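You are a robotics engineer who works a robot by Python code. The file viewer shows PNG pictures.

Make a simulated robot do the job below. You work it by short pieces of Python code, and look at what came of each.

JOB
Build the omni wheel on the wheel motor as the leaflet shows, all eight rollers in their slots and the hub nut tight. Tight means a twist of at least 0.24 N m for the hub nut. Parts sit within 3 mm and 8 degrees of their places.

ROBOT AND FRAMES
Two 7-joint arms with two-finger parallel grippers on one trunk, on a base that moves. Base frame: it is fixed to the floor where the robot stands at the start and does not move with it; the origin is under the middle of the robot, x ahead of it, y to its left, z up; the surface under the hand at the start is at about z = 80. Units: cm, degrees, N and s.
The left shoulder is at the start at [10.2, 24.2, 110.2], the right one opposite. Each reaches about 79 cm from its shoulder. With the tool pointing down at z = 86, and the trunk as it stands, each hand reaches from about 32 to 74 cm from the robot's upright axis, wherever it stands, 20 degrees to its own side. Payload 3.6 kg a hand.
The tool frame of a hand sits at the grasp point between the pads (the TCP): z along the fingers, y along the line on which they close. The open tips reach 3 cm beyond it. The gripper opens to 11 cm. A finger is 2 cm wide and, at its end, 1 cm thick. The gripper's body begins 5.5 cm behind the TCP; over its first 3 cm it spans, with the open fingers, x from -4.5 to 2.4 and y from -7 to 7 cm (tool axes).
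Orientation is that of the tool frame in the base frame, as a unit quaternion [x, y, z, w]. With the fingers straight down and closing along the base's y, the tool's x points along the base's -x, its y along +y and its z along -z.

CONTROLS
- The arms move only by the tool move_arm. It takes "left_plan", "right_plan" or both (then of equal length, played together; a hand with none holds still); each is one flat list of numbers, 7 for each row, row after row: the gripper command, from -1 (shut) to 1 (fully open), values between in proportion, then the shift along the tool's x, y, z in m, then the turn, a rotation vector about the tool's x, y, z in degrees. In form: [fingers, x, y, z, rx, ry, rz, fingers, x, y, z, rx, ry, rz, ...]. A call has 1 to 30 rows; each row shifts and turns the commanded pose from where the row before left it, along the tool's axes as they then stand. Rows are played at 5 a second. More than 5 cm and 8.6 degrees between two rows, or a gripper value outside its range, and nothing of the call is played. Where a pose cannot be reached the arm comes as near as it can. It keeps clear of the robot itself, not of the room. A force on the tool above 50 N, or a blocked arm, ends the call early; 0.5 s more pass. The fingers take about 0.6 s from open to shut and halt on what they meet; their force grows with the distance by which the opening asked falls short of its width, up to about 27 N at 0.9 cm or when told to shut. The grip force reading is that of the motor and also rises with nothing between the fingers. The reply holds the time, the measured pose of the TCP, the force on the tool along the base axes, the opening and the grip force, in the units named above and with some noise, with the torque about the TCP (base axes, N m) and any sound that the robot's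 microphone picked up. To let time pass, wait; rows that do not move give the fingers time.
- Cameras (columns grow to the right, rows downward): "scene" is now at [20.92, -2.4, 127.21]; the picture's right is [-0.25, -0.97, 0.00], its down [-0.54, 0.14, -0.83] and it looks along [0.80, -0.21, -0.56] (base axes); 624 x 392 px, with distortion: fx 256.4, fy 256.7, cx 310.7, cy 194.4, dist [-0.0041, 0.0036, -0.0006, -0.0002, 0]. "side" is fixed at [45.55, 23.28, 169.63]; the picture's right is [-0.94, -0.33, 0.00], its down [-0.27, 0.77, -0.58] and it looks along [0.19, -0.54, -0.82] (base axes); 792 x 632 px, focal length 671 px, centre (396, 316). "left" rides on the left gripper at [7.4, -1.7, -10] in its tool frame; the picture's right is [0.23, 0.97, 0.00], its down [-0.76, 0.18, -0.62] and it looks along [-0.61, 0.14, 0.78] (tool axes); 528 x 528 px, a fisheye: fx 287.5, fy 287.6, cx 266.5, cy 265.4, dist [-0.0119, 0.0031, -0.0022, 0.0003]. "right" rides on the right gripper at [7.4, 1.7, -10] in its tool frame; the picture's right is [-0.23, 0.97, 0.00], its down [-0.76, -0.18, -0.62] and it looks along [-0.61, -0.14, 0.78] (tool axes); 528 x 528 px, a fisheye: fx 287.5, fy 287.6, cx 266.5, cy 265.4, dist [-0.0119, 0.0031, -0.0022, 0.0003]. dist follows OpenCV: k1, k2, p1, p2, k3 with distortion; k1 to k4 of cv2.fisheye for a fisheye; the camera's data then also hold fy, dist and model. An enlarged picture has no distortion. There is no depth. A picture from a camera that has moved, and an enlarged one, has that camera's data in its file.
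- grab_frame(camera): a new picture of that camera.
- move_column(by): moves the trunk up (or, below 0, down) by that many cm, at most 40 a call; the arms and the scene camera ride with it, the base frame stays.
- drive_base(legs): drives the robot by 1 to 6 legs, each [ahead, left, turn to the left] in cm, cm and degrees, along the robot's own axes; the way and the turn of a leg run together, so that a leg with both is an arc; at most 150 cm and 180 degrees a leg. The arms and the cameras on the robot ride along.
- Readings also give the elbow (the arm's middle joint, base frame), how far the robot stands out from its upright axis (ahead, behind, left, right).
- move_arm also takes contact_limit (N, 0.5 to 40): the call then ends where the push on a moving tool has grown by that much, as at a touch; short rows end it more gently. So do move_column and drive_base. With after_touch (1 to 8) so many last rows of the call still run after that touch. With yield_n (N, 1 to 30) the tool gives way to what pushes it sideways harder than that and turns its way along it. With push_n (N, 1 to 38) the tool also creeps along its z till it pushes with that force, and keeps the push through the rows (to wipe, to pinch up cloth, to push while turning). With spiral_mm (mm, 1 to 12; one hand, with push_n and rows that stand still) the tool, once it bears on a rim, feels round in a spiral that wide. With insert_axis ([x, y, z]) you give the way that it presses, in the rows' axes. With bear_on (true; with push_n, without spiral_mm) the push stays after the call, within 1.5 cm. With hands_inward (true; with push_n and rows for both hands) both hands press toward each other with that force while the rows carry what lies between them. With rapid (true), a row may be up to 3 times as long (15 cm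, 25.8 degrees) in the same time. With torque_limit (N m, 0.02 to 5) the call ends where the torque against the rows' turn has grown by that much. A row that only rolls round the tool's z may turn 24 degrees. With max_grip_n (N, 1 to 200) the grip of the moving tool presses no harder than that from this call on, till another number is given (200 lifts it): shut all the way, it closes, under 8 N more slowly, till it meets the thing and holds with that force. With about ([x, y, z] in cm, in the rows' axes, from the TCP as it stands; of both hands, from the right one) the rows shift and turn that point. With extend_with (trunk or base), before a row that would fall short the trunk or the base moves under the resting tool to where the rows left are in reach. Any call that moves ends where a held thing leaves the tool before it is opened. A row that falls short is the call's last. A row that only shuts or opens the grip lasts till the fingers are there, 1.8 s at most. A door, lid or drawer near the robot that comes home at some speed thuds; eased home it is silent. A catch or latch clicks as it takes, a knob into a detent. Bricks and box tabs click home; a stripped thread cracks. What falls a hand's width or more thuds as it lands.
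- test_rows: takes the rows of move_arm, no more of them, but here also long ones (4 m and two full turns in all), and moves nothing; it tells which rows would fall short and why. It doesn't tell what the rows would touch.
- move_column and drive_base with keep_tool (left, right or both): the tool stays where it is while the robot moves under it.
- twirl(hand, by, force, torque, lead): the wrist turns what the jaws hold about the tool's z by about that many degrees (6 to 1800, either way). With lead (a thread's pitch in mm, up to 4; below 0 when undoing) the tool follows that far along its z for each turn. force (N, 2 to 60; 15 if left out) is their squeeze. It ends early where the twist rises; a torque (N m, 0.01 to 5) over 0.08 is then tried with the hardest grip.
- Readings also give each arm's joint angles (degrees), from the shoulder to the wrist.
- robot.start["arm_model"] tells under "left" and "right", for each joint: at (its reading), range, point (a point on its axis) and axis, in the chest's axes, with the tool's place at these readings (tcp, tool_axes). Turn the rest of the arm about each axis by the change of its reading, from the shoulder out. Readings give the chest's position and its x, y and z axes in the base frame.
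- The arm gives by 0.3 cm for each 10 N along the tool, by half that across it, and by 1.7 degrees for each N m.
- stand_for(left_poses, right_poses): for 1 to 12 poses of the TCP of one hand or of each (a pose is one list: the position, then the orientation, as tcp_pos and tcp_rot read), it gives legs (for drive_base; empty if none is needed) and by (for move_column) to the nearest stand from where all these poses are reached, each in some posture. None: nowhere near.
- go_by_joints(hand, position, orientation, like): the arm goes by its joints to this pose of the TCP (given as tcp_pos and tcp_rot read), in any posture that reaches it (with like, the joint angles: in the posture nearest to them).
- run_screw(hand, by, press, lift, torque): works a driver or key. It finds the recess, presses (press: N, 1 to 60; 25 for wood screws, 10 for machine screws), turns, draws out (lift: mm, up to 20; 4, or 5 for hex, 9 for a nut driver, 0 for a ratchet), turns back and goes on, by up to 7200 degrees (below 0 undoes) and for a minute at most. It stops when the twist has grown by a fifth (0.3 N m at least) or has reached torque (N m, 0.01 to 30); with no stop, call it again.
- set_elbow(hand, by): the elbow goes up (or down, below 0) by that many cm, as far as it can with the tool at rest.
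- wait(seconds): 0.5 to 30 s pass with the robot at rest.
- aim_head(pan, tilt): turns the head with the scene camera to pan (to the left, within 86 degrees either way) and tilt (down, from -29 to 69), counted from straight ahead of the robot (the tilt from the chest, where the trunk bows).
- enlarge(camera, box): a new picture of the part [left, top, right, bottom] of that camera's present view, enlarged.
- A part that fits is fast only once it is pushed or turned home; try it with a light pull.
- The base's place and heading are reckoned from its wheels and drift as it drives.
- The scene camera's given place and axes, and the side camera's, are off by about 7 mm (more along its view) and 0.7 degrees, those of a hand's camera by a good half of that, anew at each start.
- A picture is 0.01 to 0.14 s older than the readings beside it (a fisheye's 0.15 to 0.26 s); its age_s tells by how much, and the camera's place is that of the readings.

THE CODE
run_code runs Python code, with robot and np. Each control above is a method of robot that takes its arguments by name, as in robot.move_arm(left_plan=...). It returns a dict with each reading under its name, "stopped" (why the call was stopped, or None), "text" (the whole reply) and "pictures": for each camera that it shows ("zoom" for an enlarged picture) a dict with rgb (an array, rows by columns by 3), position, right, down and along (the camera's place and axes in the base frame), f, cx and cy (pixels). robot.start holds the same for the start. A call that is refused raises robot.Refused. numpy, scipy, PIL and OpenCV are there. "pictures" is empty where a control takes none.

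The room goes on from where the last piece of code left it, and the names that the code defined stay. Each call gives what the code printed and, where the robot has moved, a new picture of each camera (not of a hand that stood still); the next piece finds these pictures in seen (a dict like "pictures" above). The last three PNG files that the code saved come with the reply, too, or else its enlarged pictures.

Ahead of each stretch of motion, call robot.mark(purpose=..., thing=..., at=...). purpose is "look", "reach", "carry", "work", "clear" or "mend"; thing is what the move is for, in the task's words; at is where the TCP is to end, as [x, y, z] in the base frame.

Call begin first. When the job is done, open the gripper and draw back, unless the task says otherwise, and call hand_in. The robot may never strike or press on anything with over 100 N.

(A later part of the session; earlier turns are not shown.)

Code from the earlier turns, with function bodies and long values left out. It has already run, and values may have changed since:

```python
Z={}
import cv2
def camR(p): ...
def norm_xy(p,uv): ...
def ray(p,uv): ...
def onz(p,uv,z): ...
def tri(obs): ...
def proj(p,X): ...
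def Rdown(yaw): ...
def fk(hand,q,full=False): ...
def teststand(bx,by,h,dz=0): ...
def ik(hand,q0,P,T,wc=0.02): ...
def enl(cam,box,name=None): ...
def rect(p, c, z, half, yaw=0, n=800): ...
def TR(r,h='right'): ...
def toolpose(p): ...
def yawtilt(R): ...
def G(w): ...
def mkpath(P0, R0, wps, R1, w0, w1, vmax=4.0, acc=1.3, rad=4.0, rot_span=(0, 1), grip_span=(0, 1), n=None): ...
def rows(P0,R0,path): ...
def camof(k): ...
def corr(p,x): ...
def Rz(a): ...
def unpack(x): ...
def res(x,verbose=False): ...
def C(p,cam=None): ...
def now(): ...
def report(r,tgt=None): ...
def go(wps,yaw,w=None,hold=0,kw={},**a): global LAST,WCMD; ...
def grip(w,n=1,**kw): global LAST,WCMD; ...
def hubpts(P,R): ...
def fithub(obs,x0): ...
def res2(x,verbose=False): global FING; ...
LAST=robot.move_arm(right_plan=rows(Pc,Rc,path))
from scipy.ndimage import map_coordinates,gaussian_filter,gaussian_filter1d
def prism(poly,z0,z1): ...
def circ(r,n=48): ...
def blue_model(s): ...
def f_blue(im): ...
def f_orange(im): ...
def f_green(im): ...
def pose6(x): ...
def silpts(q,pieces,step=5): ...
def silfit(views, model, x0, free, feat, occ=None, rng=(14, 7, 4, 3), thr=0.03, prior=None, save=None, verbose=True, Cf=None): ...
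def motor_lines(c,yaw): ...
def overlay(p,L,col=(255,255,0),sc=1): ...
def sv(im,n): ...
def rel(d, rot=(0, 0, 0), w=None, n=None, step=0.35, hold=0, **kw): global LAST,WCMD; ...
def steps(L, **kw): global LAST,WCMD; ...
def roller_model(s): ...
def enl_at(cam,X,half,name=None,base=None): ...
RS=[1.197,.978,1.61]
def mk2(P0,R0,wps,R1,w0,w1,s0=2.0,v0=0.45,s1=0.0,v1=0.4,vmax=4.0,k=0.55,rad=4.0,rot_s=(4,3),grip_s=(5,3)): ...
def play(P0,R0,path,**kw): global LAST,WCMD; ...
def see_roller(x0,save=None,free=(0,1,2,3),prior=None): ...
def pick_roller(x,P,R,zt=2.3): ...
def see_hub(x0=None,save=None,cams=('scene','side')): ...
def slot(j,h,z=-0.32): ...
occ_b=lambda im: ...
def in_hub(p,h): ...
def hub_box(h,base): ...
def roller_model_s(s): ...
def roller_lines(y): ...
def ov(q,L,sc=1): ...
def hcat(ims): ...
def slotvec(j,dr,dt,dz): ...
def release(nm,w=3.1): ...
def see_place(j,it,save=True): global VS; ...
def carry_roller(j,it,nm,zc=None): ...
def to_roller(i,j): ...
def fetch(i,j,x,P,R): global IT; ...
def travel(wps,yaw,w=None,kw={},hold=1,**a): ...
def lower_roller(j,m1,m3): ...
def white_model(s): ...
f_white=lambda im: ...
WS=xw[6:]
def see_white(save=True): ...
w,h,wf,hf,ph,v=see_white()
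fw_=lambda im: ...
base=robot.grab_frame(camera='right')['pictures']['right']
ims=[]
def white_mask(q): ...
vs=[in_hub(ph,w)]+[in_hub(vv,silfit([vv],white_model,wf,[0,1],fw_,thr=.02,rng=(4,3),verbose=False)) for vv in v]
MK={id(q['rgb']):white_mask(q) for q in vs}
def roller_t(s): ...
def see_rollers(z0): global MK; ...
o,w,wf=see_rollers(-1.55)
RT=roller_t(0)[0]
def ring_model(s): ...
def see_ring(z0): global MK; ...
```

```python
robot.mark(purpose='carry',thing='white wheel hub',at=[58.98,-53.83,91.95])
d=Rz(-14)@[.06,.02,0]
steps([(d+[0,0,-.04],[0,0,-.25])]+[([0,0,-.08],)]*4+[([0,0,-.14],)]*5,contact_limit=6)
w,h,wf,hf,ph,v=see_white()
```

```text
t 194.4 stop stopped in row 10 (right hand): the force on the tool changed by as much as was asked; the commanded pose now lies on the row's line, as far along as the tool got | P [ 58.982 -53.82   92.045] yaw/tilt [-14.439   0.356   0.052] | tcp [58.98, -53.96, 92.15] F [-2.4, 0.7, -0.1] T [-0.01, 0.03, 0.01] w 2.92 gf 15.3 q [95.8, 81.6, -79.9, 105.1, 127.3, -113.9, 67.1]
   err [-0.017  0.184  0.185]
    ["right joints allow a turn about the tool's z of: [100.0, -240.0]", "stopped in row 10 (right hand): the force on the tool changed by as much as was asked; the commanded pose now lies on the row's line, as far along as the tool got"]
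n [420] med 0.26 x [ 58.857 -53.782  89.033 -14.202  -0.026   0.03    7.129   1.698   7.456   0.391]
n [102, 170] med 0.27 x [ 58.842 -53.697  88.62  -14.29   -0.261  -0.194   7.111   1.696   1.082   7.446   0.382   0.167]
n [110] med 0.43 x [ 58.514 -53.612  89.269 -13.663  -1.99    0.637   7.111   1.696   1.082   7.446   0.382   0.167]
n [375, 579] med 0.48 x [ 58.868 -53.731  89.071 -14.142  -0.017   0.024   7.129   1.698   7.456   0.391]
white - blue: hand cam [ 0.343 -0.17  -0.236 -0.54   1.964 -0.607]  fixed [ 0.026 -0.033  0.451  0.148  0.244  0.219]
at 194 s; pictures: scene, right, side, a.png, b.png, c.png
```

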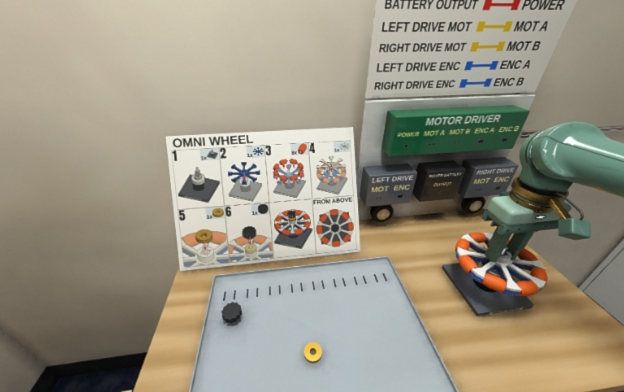

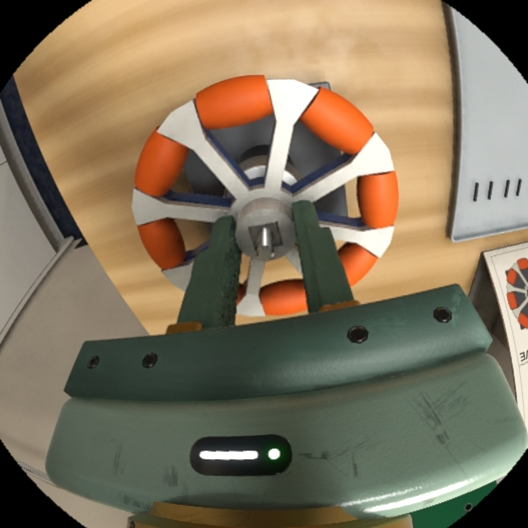

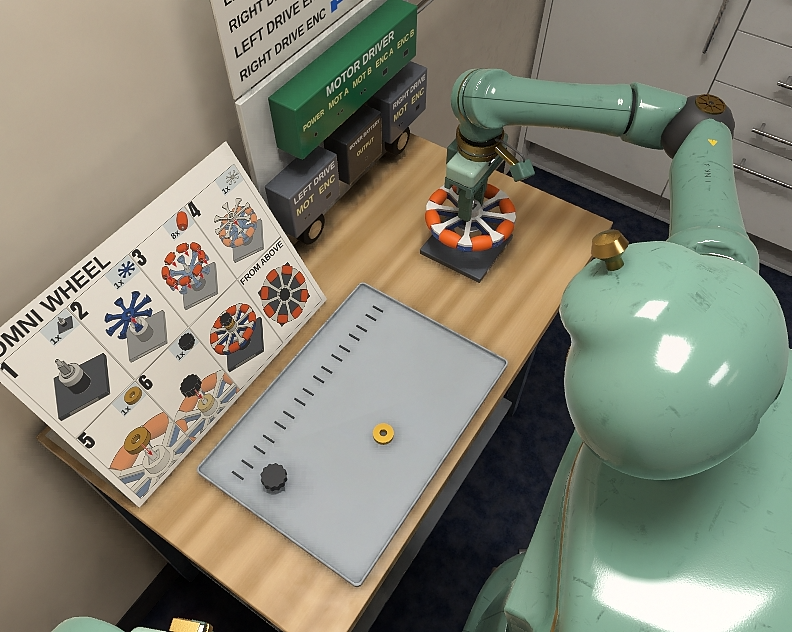

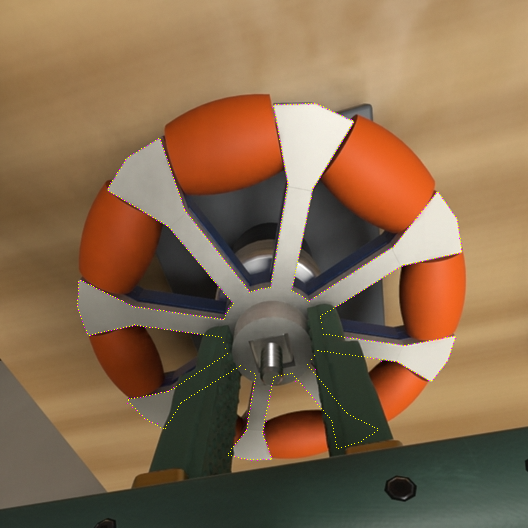

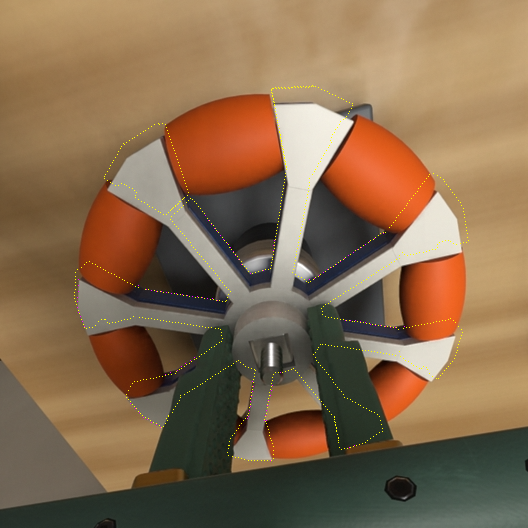

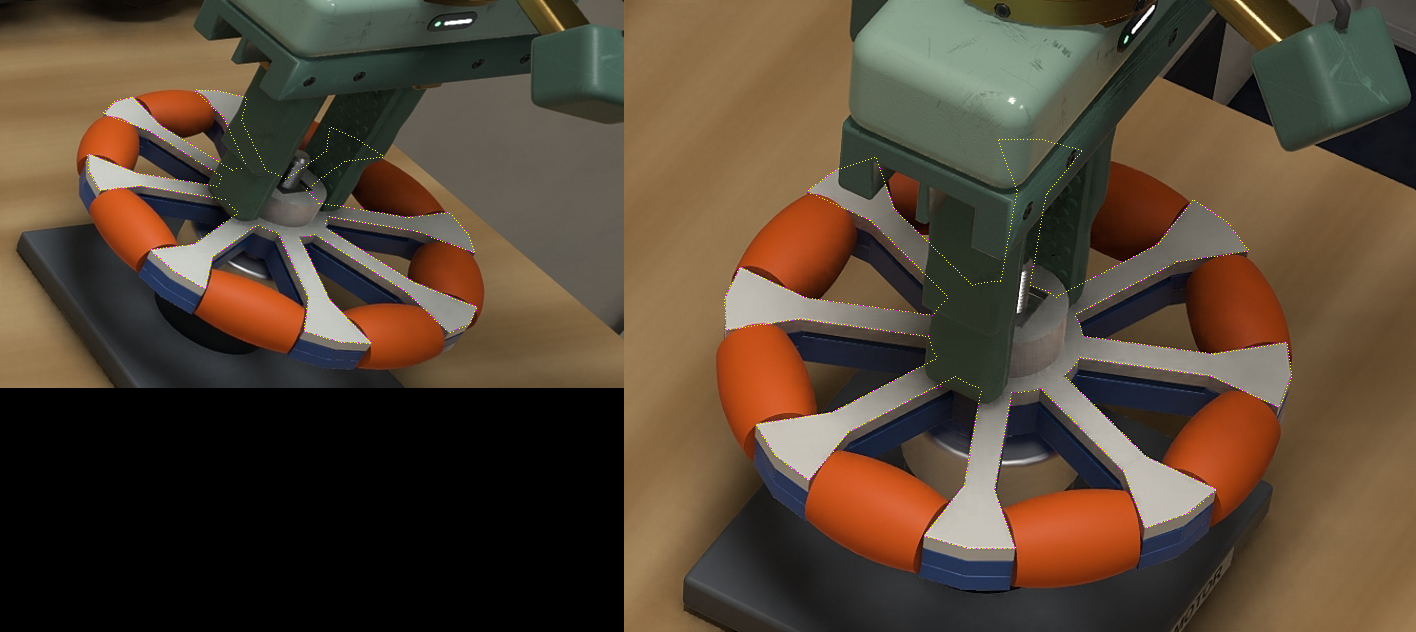

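```python
WHITE=wf.copy()
def disc_model(s): return [prism(circ(s[0],64),-s[1],0)]
def f_yel(im): im=im.astype(float);return (im[...,0]-im[...,2])/(im.sum(2)/3+25)
bs={c:robot.grab_frame(camera=c)['pictures'][c] for c in('scene','side')}
X,e=tri([(C(bs['scene'],'scene'),(313,352)),(C(bs['side'],'side'),(383,432))]);print(X)
vw=[enl_at(c,X,2.8,base=bs[c]) for c in('scene','side')]
xs=silfit(vw,disc_model,[*X,0,0,0,1.5,.8],[0,1,2,6,7],f_yel,rng=(20,10,5,3),save='a')
X,e=tri([(C(bs['scene'],'scene'),(231,311)),(C(bs['side'],'side'),(273,476))]);print(X)
vn=[enl_at(c,X-[0,0,.6],3.2,base=bs[c]) for c in('scene','side')]
pl_=enl('left',[52,120,92,160])
sv(hcat([vn[0]['rgb'],vn[1]['rgb']]),'b');sv(hcat([Z['r9_nut']['rgb'],Z['r10_nut']['rgb'],pl_['rgb']]),'c')
```

```text
[ 60.404 -15.088  80.94 ]
n [68, 186] med 0.28 x [ 60.366 -14.999  81.061   0.      0.      0.      1.504   0.818]
[72.155 -3.414 82.435]
at 194 s; pictures: a.png, b.png, c.png
```

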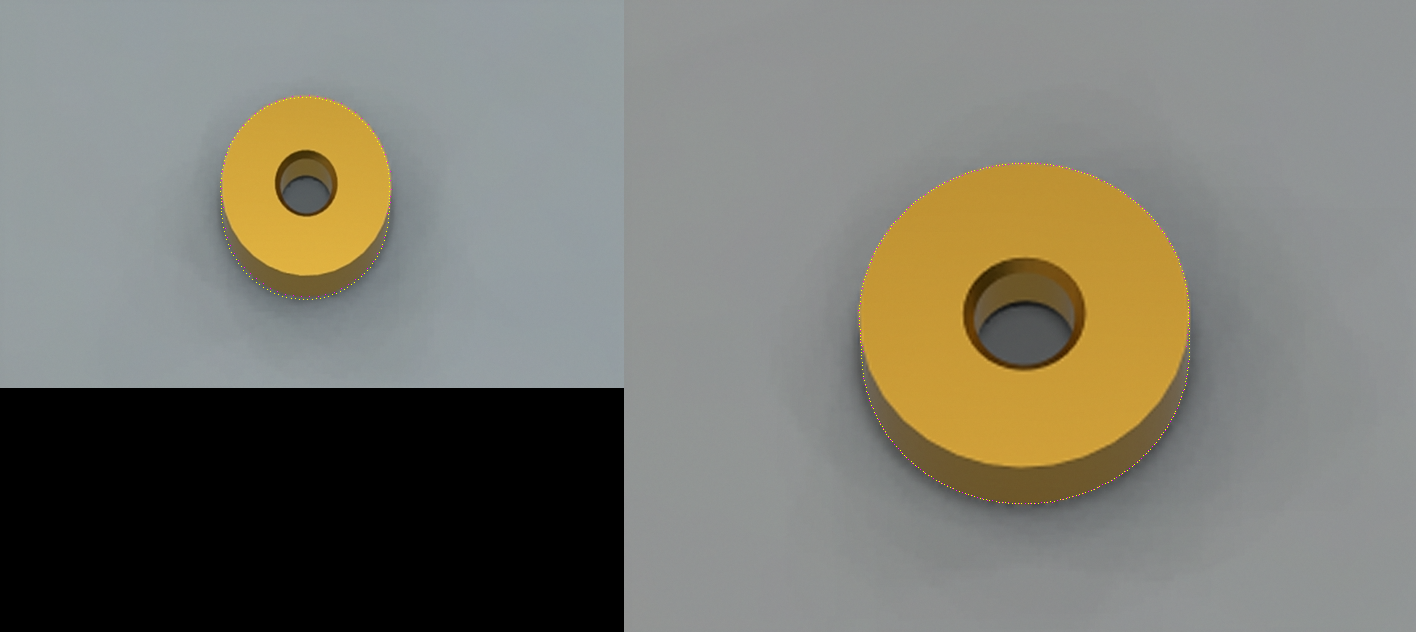

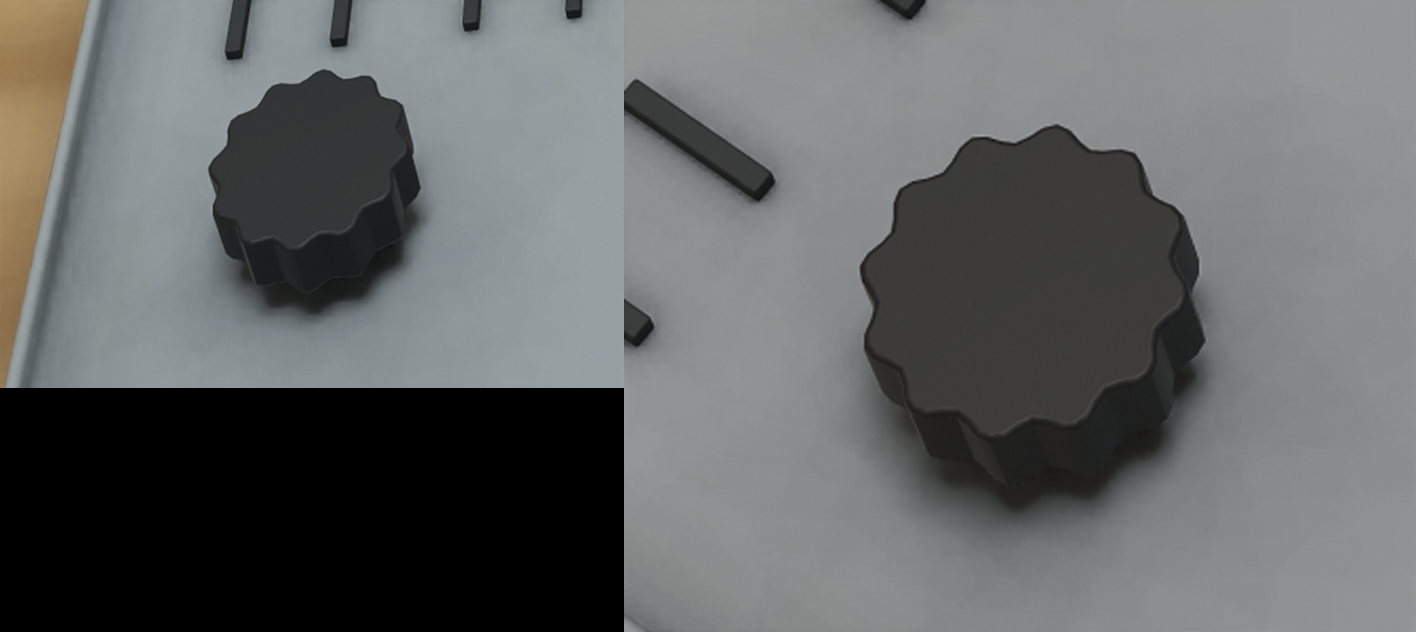

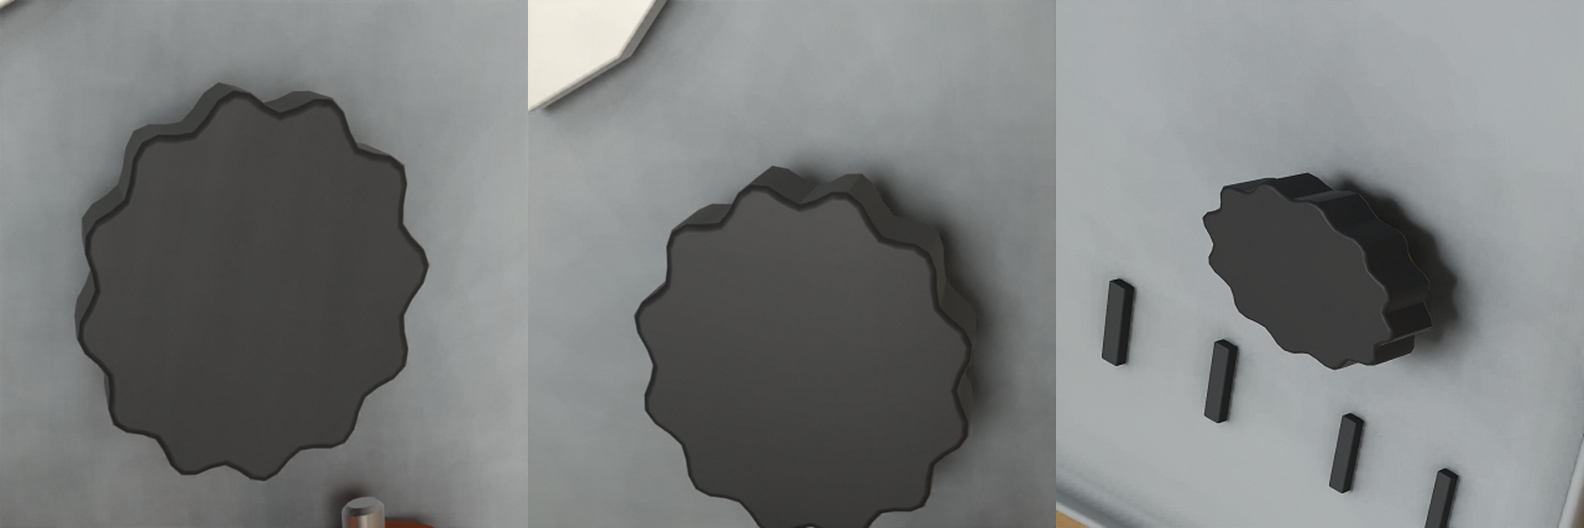

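```python
release('white wheel hub',4.4)
P,R=now();robot.mark(purpose='reach',thing='washer',at=[60.37,-15.1,83.45])
travel([[P[0],P[1],97.5],[60.37,-15.12,93],[60.37,-15.12,85.2]],-14.3,w=4.6,s0=1.0,s1=.6,v1=.33,rad=3,hold=2)
def see_disc(x0,feat=f_yel,save='a',free=(0,1,2)):
    p=enl_at('right',x0[:3],3.2)
    x=silfit([p],disc_model,x0,free,feat,rng=(24,12,5,3),save=save)
    P,R=toolpose(p);print('   in tool',R.inv().apply(x[:3]-P));return x,P,R
xs[6:]=[1.5,.8]
x,P,R=see_disc(xs)
```

```text
t 195.1 stop None | P [ 59.069 -53.896  91.899] yaw/tilt [-14.471   0.302   0.095] | tcp [59.0, -53.94, 92.12] F [-0.3, 0.1, -0.1] T [0.03, 0.01, 0.01] w 4.42 gf 0.1 q [95.7, 81.6, -79.9, 105.0, 127.3, -113.9, 67.1]
    ['right_mean force: [-0.68, 0.32, -0.7]', "right joints allow a turn about the tool's z of: [100.0, -240.0]"]
rows 24
t 199.9 stop None | P [ 60.087 -15.077  85.258] yaw/tilt [-14.234  -0.061  -0.182] | tcp [60.11, -15.12, 85.06] F [0.5, -0.4, -0.6] T [0.0, -0.03, 0.04] w 4.42 gf 0.0 q [93.7, 28.0, -91.8, 119.5, 114.0, -107.9, 132.3]
   err [-0.283  0.043  0.058]
    ['right_mean force: [0.39, -0.11, -0.2]', "right joints allow a turn about the tool's z of: [50.0, -330.0]"]
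n [95] med 0.21 x [ 60.265 -15.039  81.426   0.      0.      0.      1.5     0.8  ]
   in tool [-0.156  0.091  3.832]
at 200 s; pictures: scene, right, side, a.png
```

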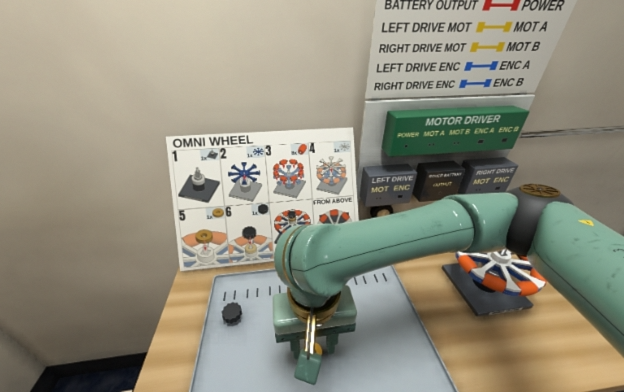

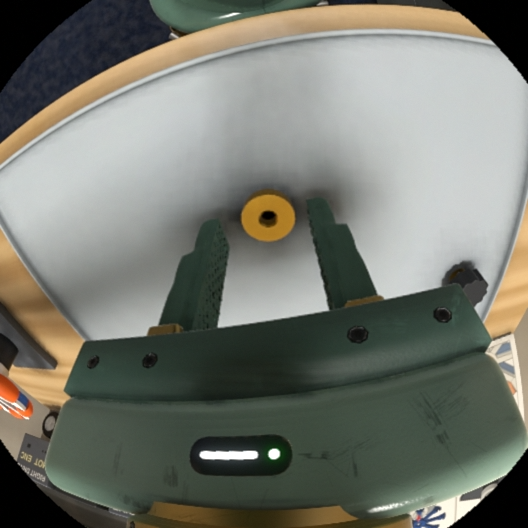

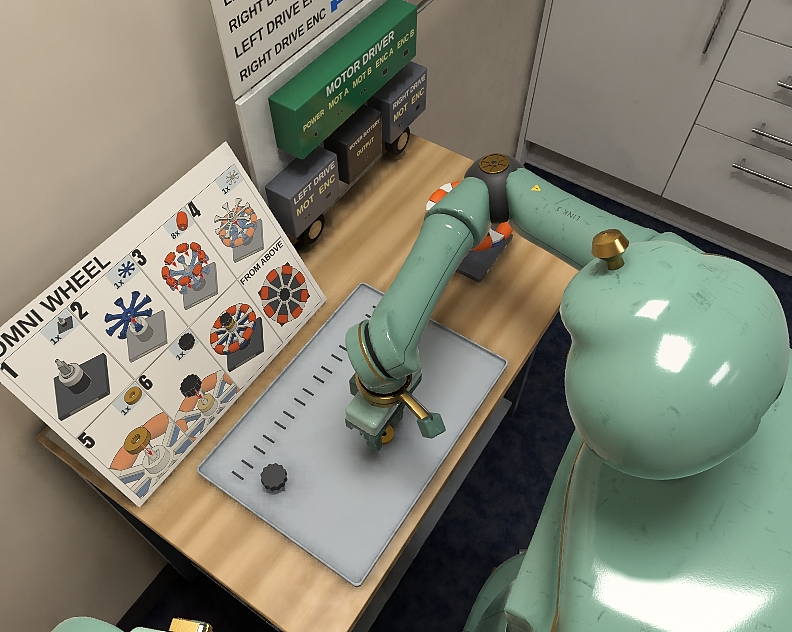

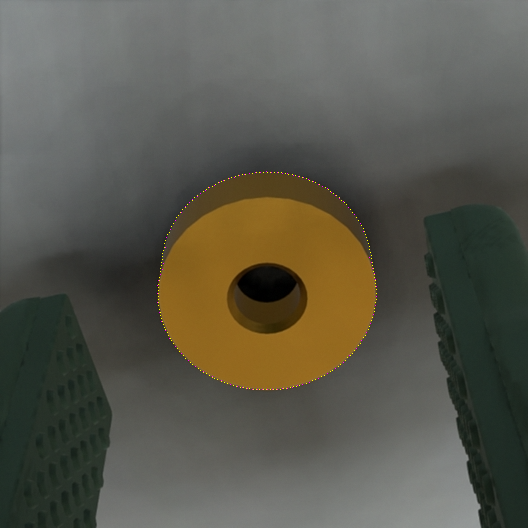

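```python
d=x[:3]-(P+R.apply([0.03,0.015,2.4]))
r=steps([([d[0]/2,d[1]/2,d[2]/4],)]*2+[([0,0,d[2]/4],)]*2,contact_limit=4)
assert r['stopped'] is None
grip(0,max_grip_n=15)
x,P,R=see_disc(x,save='a');ITS=R.inv().apply(x[:3]-P)
assert 2.7<LAST['right_gripper_width']<3.1 and ITS[2]<2.65
STUD=np.array([58.85,-53.82,91.8])
T=STUD+[0,0,1.5]-Rdown(-14.2).apply(ITS)
robot.mark(purpose='carry',thing='washer',at=[float(T[0]),float(T[1]),93.6])
travel([[P[0],P[1],96],[T[0],T[1],99],T],-14.2,s0=0.6,s1=0.4,v1=.33,rad=4,hold=2)
Z['r14']=enl('right',[205,165,325,285]);Z['c14']=enl('scene',[485,228,530,268]);Z['s14']=enl('side',[452,178,496,222])
sv(hcat([Z['r14']['rgb'],Z['c14']['rgb'],Z['s14']['rgb']]),'b')
```

```text
t 201.1 stop None | P [ 60.513 -15.177  83.775] yaw/tilt [-14.143  -0.063  -0.129] | tcp [60.23, -15.15, 83.73] F [-1.0, 0.1, -0.2] T [-0.05, 0.01, -0.04] w 4.42 gf 0.1 q [91.8, 27.7, -92.3, 118.3, 111.4, -107.1, 131.2]
   err [ 0.225 -0.123 -0.051]
    ["right joints allow a turn about the tool's z of: [40.0, -330.0]"]
t 202.4 stop None | P [ 60.335 -14.997  83.883] yaw/tilt [-14.133   0.042  -0.136] | tcp [60.22, -15.16, 83.73] F [-0.2, -0.7, 0.7] T [0.01, -0.01, 0.0] w 2.84 gf 16.2 q [91.8, 27.7, -92.3, 118.2, 111.6, -107.1, 131.0]
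    ['right_mean force: [-0.04, 0.03, -0.06]', "right joints allow a turn about the tool's z of: [40.0, -330.0]"]
n [64] med 0.18 x [ 60.314 -14.976  81.467   0.      0.      0.      1.5     0.8  ]
   in tool [0.025 0.021 2.416]
rows 23
t 207.1 stop None | P [ 59.013 -53.68   95.633] yaw/tilt [-14.096   0.125  -0.123] | tcp [58.79, -53.88, 95.64] F [-0.2, 0.0, 0.1] T [0.0, -0.01, -0.02] w 2.84 gf 15.9 q [101.8, 81.4, -80.0, 104.9, 133.8, -121.9, 71.5]
   err [ 0.143  0.166 -0.083]
    ['right_mean force: [0.36, 0.49, 0.1]', "right joints allow a turn about the tool's z of: [100.0, -250.0]"]
at 207 s; pictures: scene, right, side, a.png, b.png
```

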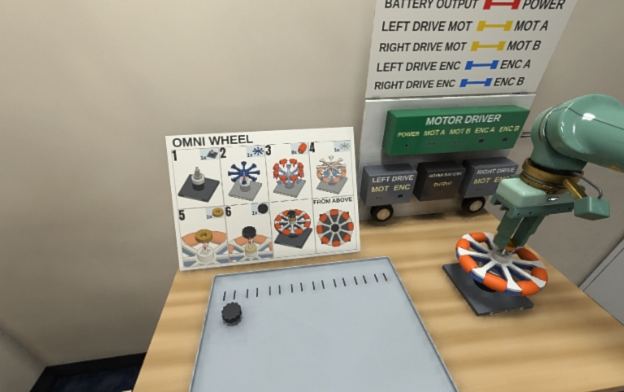

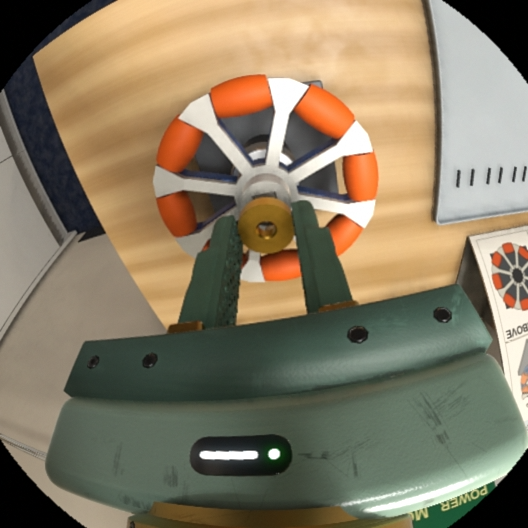

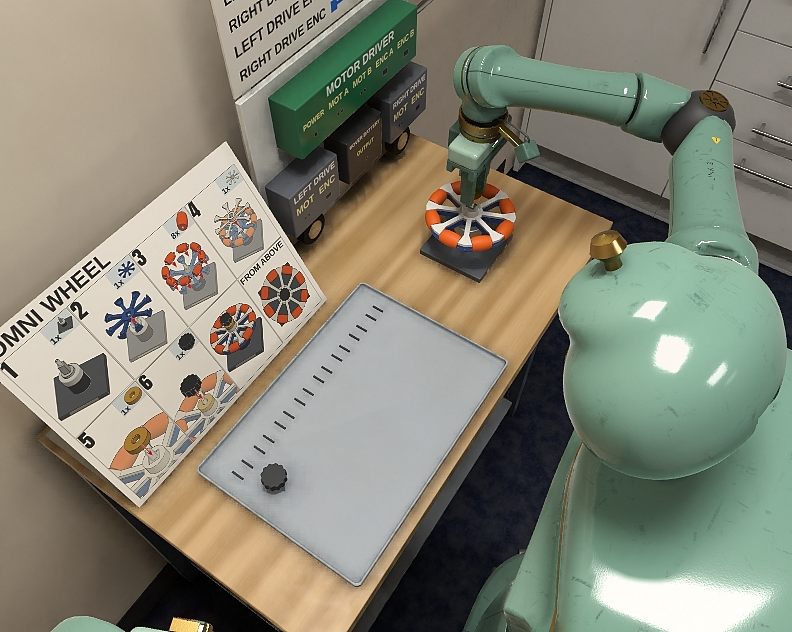

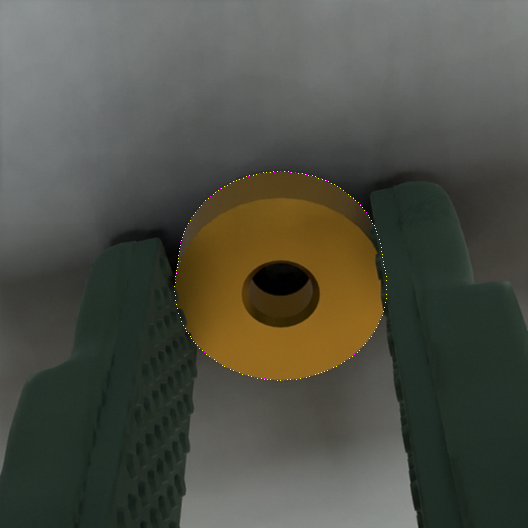

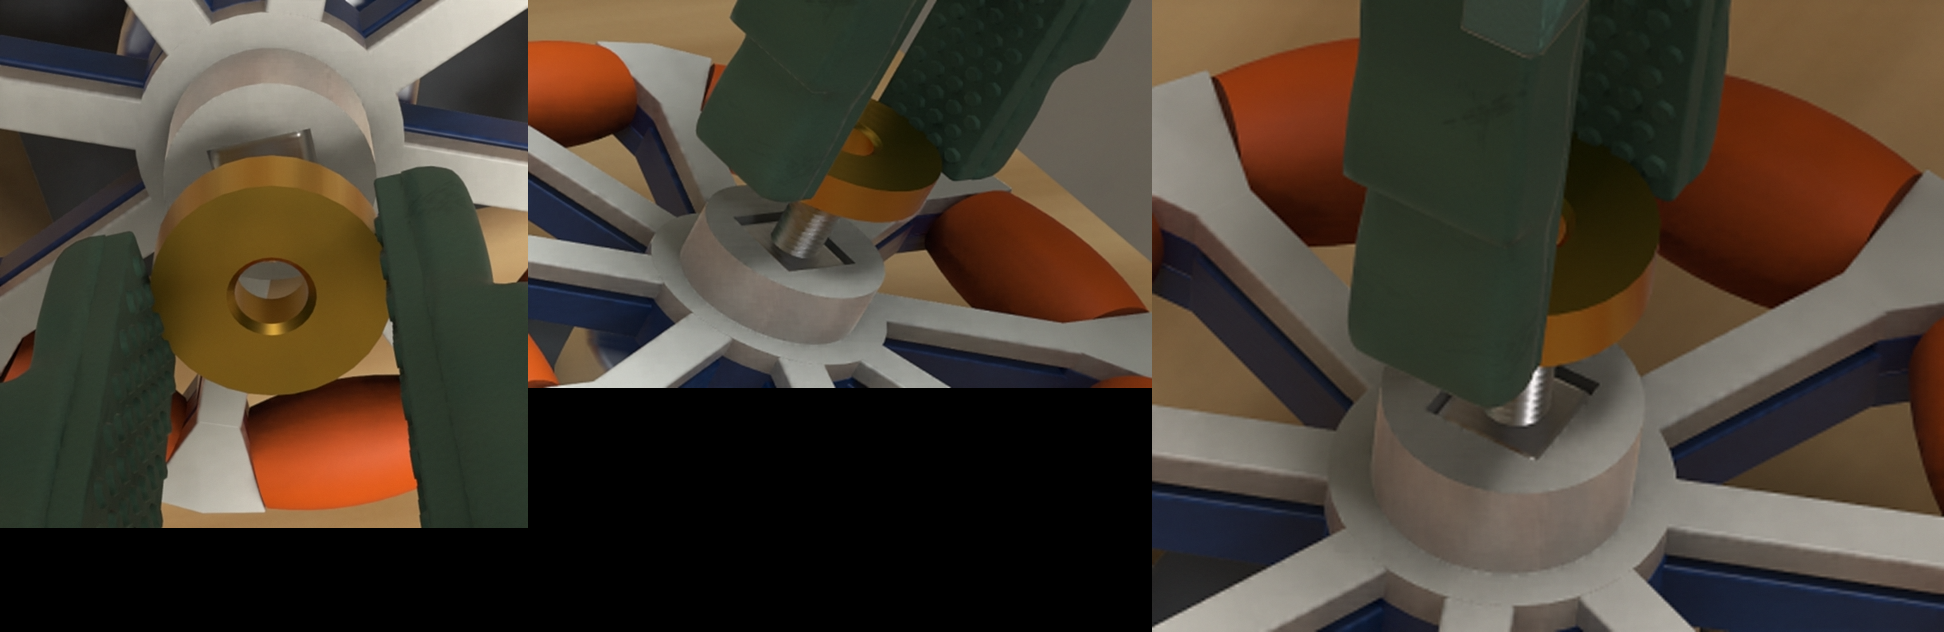

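```python
def white_views():
    ph=enl('right',[125,65,405,320]);v=[enl('scene',[452,222,556,300]),enl('side',[418,175,524,258])]
    occ=lambda im:f_green(im)
    wf=silfit(v,white_model,WHITE,range(6),fw_,occ=occ,thr=.02,rng=(7,4,3))
    w=silfit([ph],white_model,wf,range(6),fw_,occ=occ,thr=.02,rng=(10,5,3),save='c')
    return w,[silfit([vv],white_model,wf,[0,1],fw_,thr=.02,rng=(4,3),verbose=False) for vv in v],wf
w,ws,wf=white_views()
vs=[in_hub(Z['r14'],w),in_hub(Z['c14'],ws[0]),in_hub(Z['s14'],ws[1])]
occ_y=lambda im:f_green(im)|(gaussian_filter(f_orange(im),1)>.55)
y1=silfit(vs[:1],disc_model,[0,0,4.25,0,0,0,1.5,.8],[0,1,2],f_yel,occ=occ_y,rng=(14,8,4,3),Cf=lambda q:q)
y=silfit(vs,disc_model,y1,[0,1,2],f_yel,occ=occ_y,rng=(10,8,6),Cf=lambda q:q,save='a')
print('stud base',tri([(vs[1],(796-528,244)),(vs[2],(1518-1152,402))]),onz(vs[1],(796-528,244),1.15),onz(vs[2],(1518-1152,402),1.15))
L=[np.c_[circ(.39),np.full(48,1.15)],np.c_[circ(.39),np.full(48,2.8)],np.array([[a*.675,b_*.675,1.15] for a,b_ in[(1,1),(1,-1),(-1,-1),(-1,1)]]),np.c_[circ(1.5),np.full(48,1.33)]]
sv(hcat([ov(q,L) for q in vs]),'b')
```

```text
n [486, 740] med 0.49 x [ 58.866 -53.752  89.032 -14.231  -0.182   0.086   7.129   1.698   7.456   0.391]
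n [372] med 0.27 x [ 58.93  -53.622  89.082 -14.209  -0.24    0.078   7.129   1.698   7.456   0.391]
n [102] med 0.26 x [ 0.12  -0.02   4.066  0.     0.     0.     1.5    0.8  ]
n [101, 25, 29] med 0.36 x [ 0.142 -0.022  4.025  0.     0.     0.     1.5    0.8  ]
stud base (array([-0.086,  0.024,  1.317]), array([0.006, 0.006])) [ 0.048 -0.174  1.15 ] [-0.016 -0.12   1.15 ]
at 207 s; pictures: c.png, a.png, b.png
```

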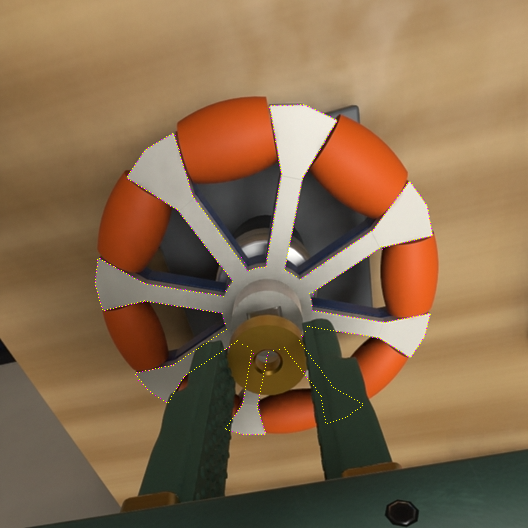

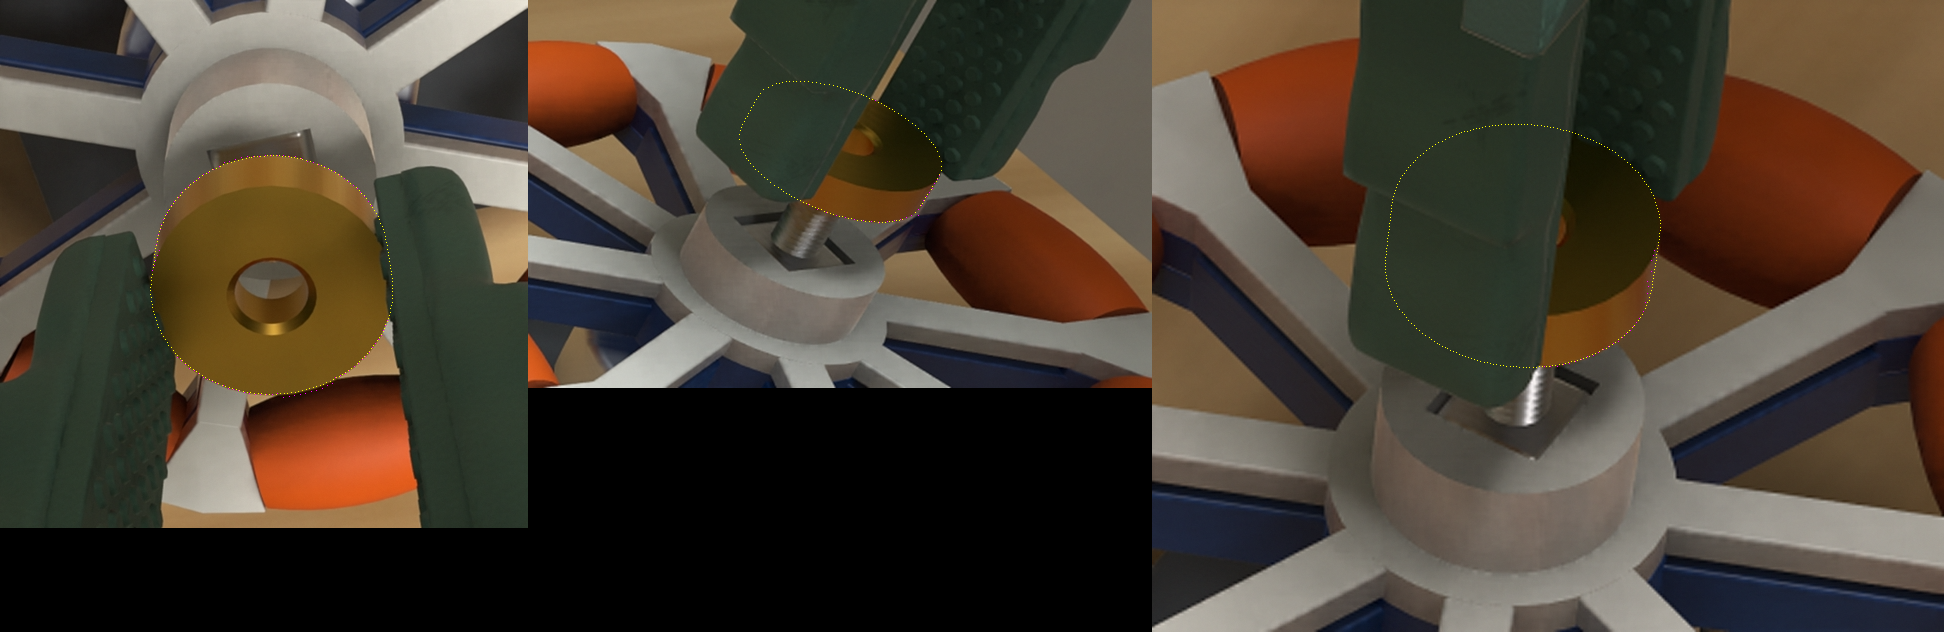

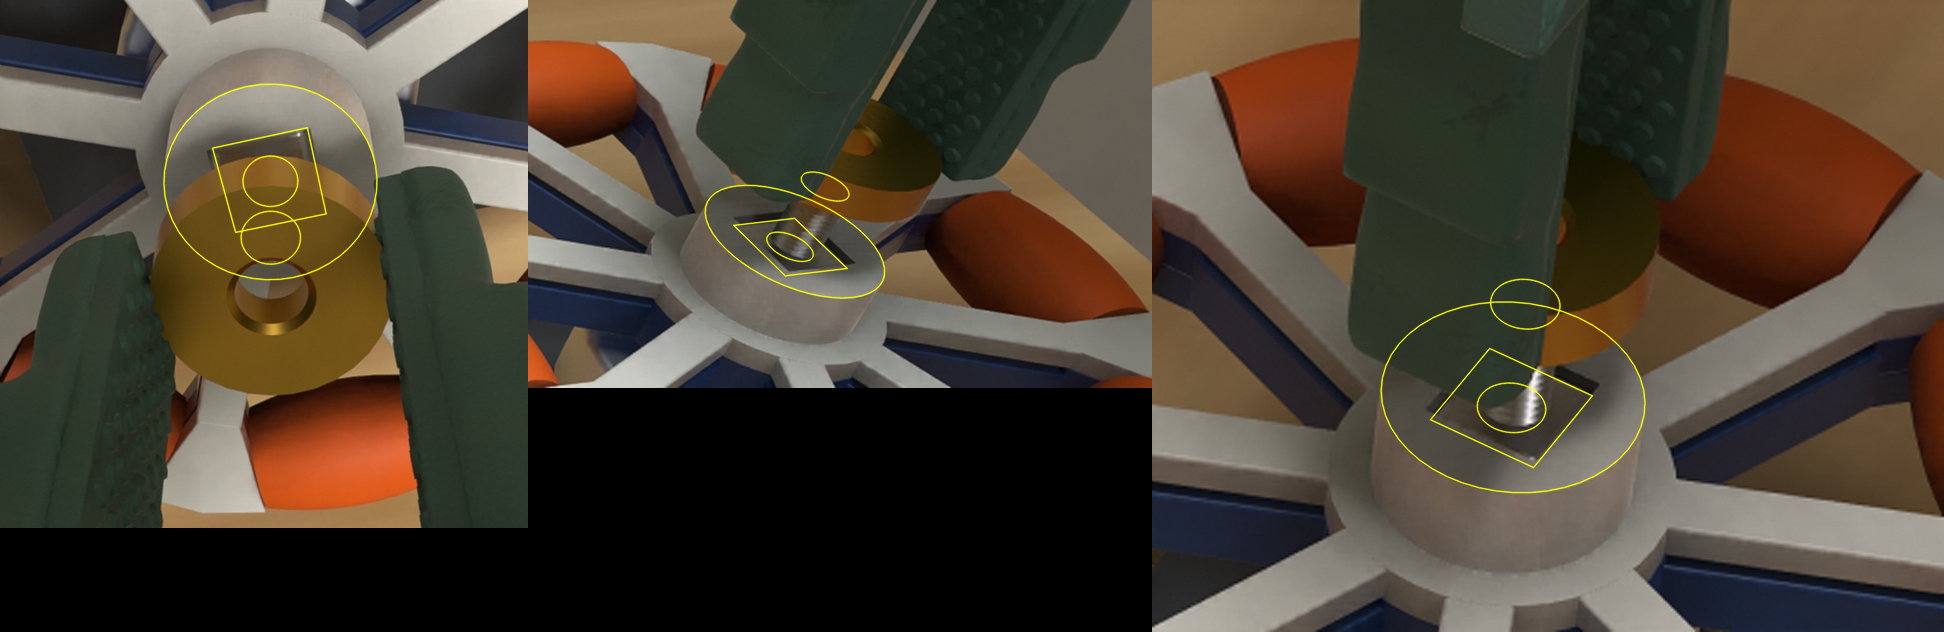

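```python
d=Rz(-14.2)@[-.14,-.05,0]
steps([(d+[0,0,-.1],),([0,0,-.12],),([0,0,-.15],),([0,0,-.18],)]+[([0,0,-.25],)]*6,contact_limit=3)
Z['r15']=enl('right',[205,165,325,285]);Z['c15']=enl('scene',[480,232,525,272]);Z['s15']=enl('side',[450,182,494,226])
sv(hcat([Z['r15']['rgb'],Z['c15']['rgb'],Z['s15']['rgb']]),'b')
```

```text
t 209.5 stop None | P [ 58.755 -53.944  93.672] yaw/tilt [-14.094   0.111  -0.09 ] | tcp [58.68, -53.95, 93.63] F [-0.1, 0.8, 1.9] T [0.03, 0.03, 0.02] w 2.84 gf 16.0 q [99.1, 82.0, -80.5, 105.5, 130.1, -117.3, 68.8]
   err [-0.109 -0.25   0.09 ]
    ["right joints allow a turn about the tool's z of: [100.0, -240.0]"]
at 210 s; pictures: scene, right, side, b.png
```

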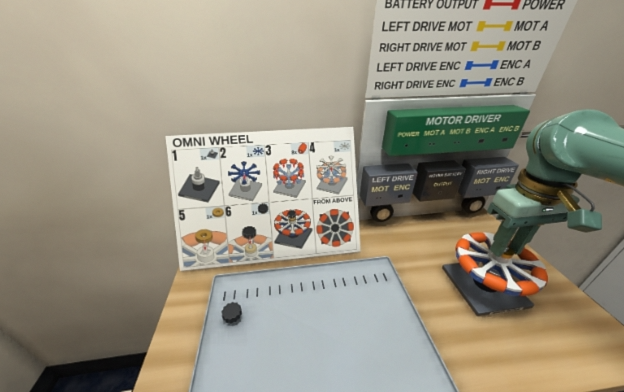

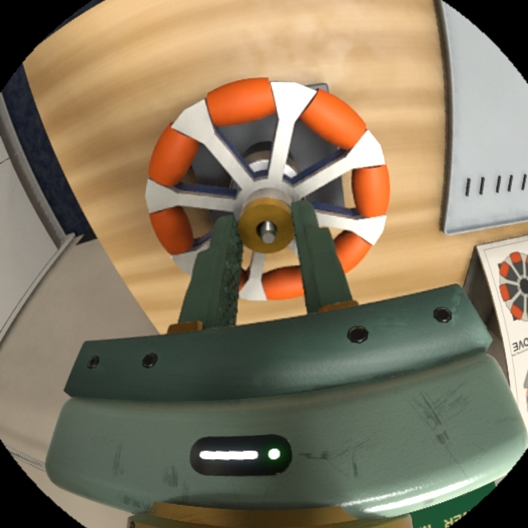

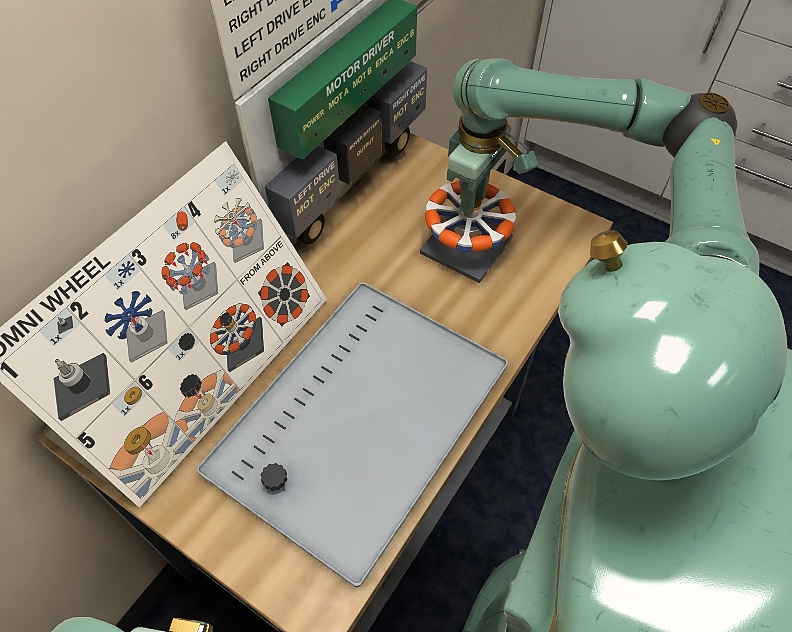

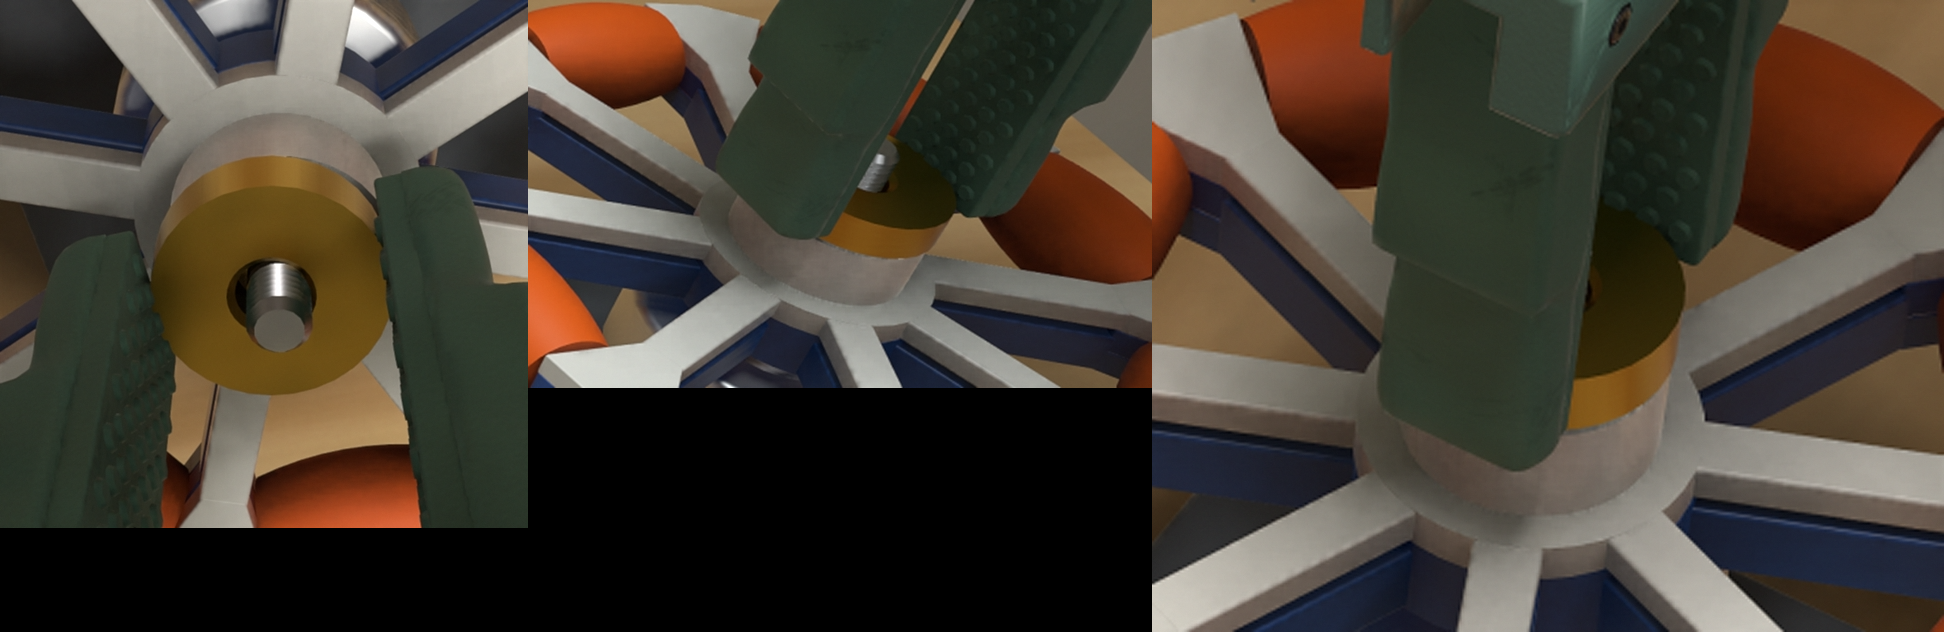

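```python
def nut_model(s):
    ro,ri,h=s;out=[prism(circ(ri,48),-h,0)]
    pol=lambda r,a:[r*np.cos(np.radians(a)),r*np.sin(np.radians(a))]
    lobe=prism([[1.2,0],pol(ri,-15),pol(ro-.04,-4),pol(ro,0),pol(ro-.04,4),pol(ri,15)],-h,0)
    return out+[lobe@Rz(30*k).T for k in range(12)]
f_dark=lambda im:-im.astype(float).mean(2)/100
noocc=lambda im:np.zeros(im.shape[:2],bool)
X,e=tri([(C(vn[0]),(309,160)),(C(vn[1]),(1023-624,282))]);print(X,e)
l=onz(C(vn[1]),(1057-624,125),X[2])-X;a0=np.degrees(np.arctan2(l[1],l[0]));print(np.linalg.norm(l),a0,a0%30)
xn=silfit(vn,nut_model,[*X,a0%30,0,0,1.7,1.52,1.3],[0,1,2,3,6,7,8],f_dark,occ=noocc,rng=(8,5,3),save='a')
for k in('r9_nut','r10_nut'): silfit([Z[k]],nut_model,xn,[0,1,2,3,7,8],f_dark,occ=noocc,rng=(30,20,8,5,3),save='b')
```

```text
[72.126 -3.473 82.561] [0. 0.]
1.8020181965767812 -76.54876953237967 13.451230467620334
n [97, 157] med 0.55 x [72.112 -3.477 82.57  13.682  0.     0.     1.81   1.597  1.264]
n [227] med 0.26 x [72.042 -3.761 82.652 13.684  0.     0.     1.81   1.601  1.251]
n [136] med 0.27 x [72.087 -3.683 82.611 13.598  0.     0.     1.81   1.601  1.264]
at 210 s; pictures: a.png, b.png
```

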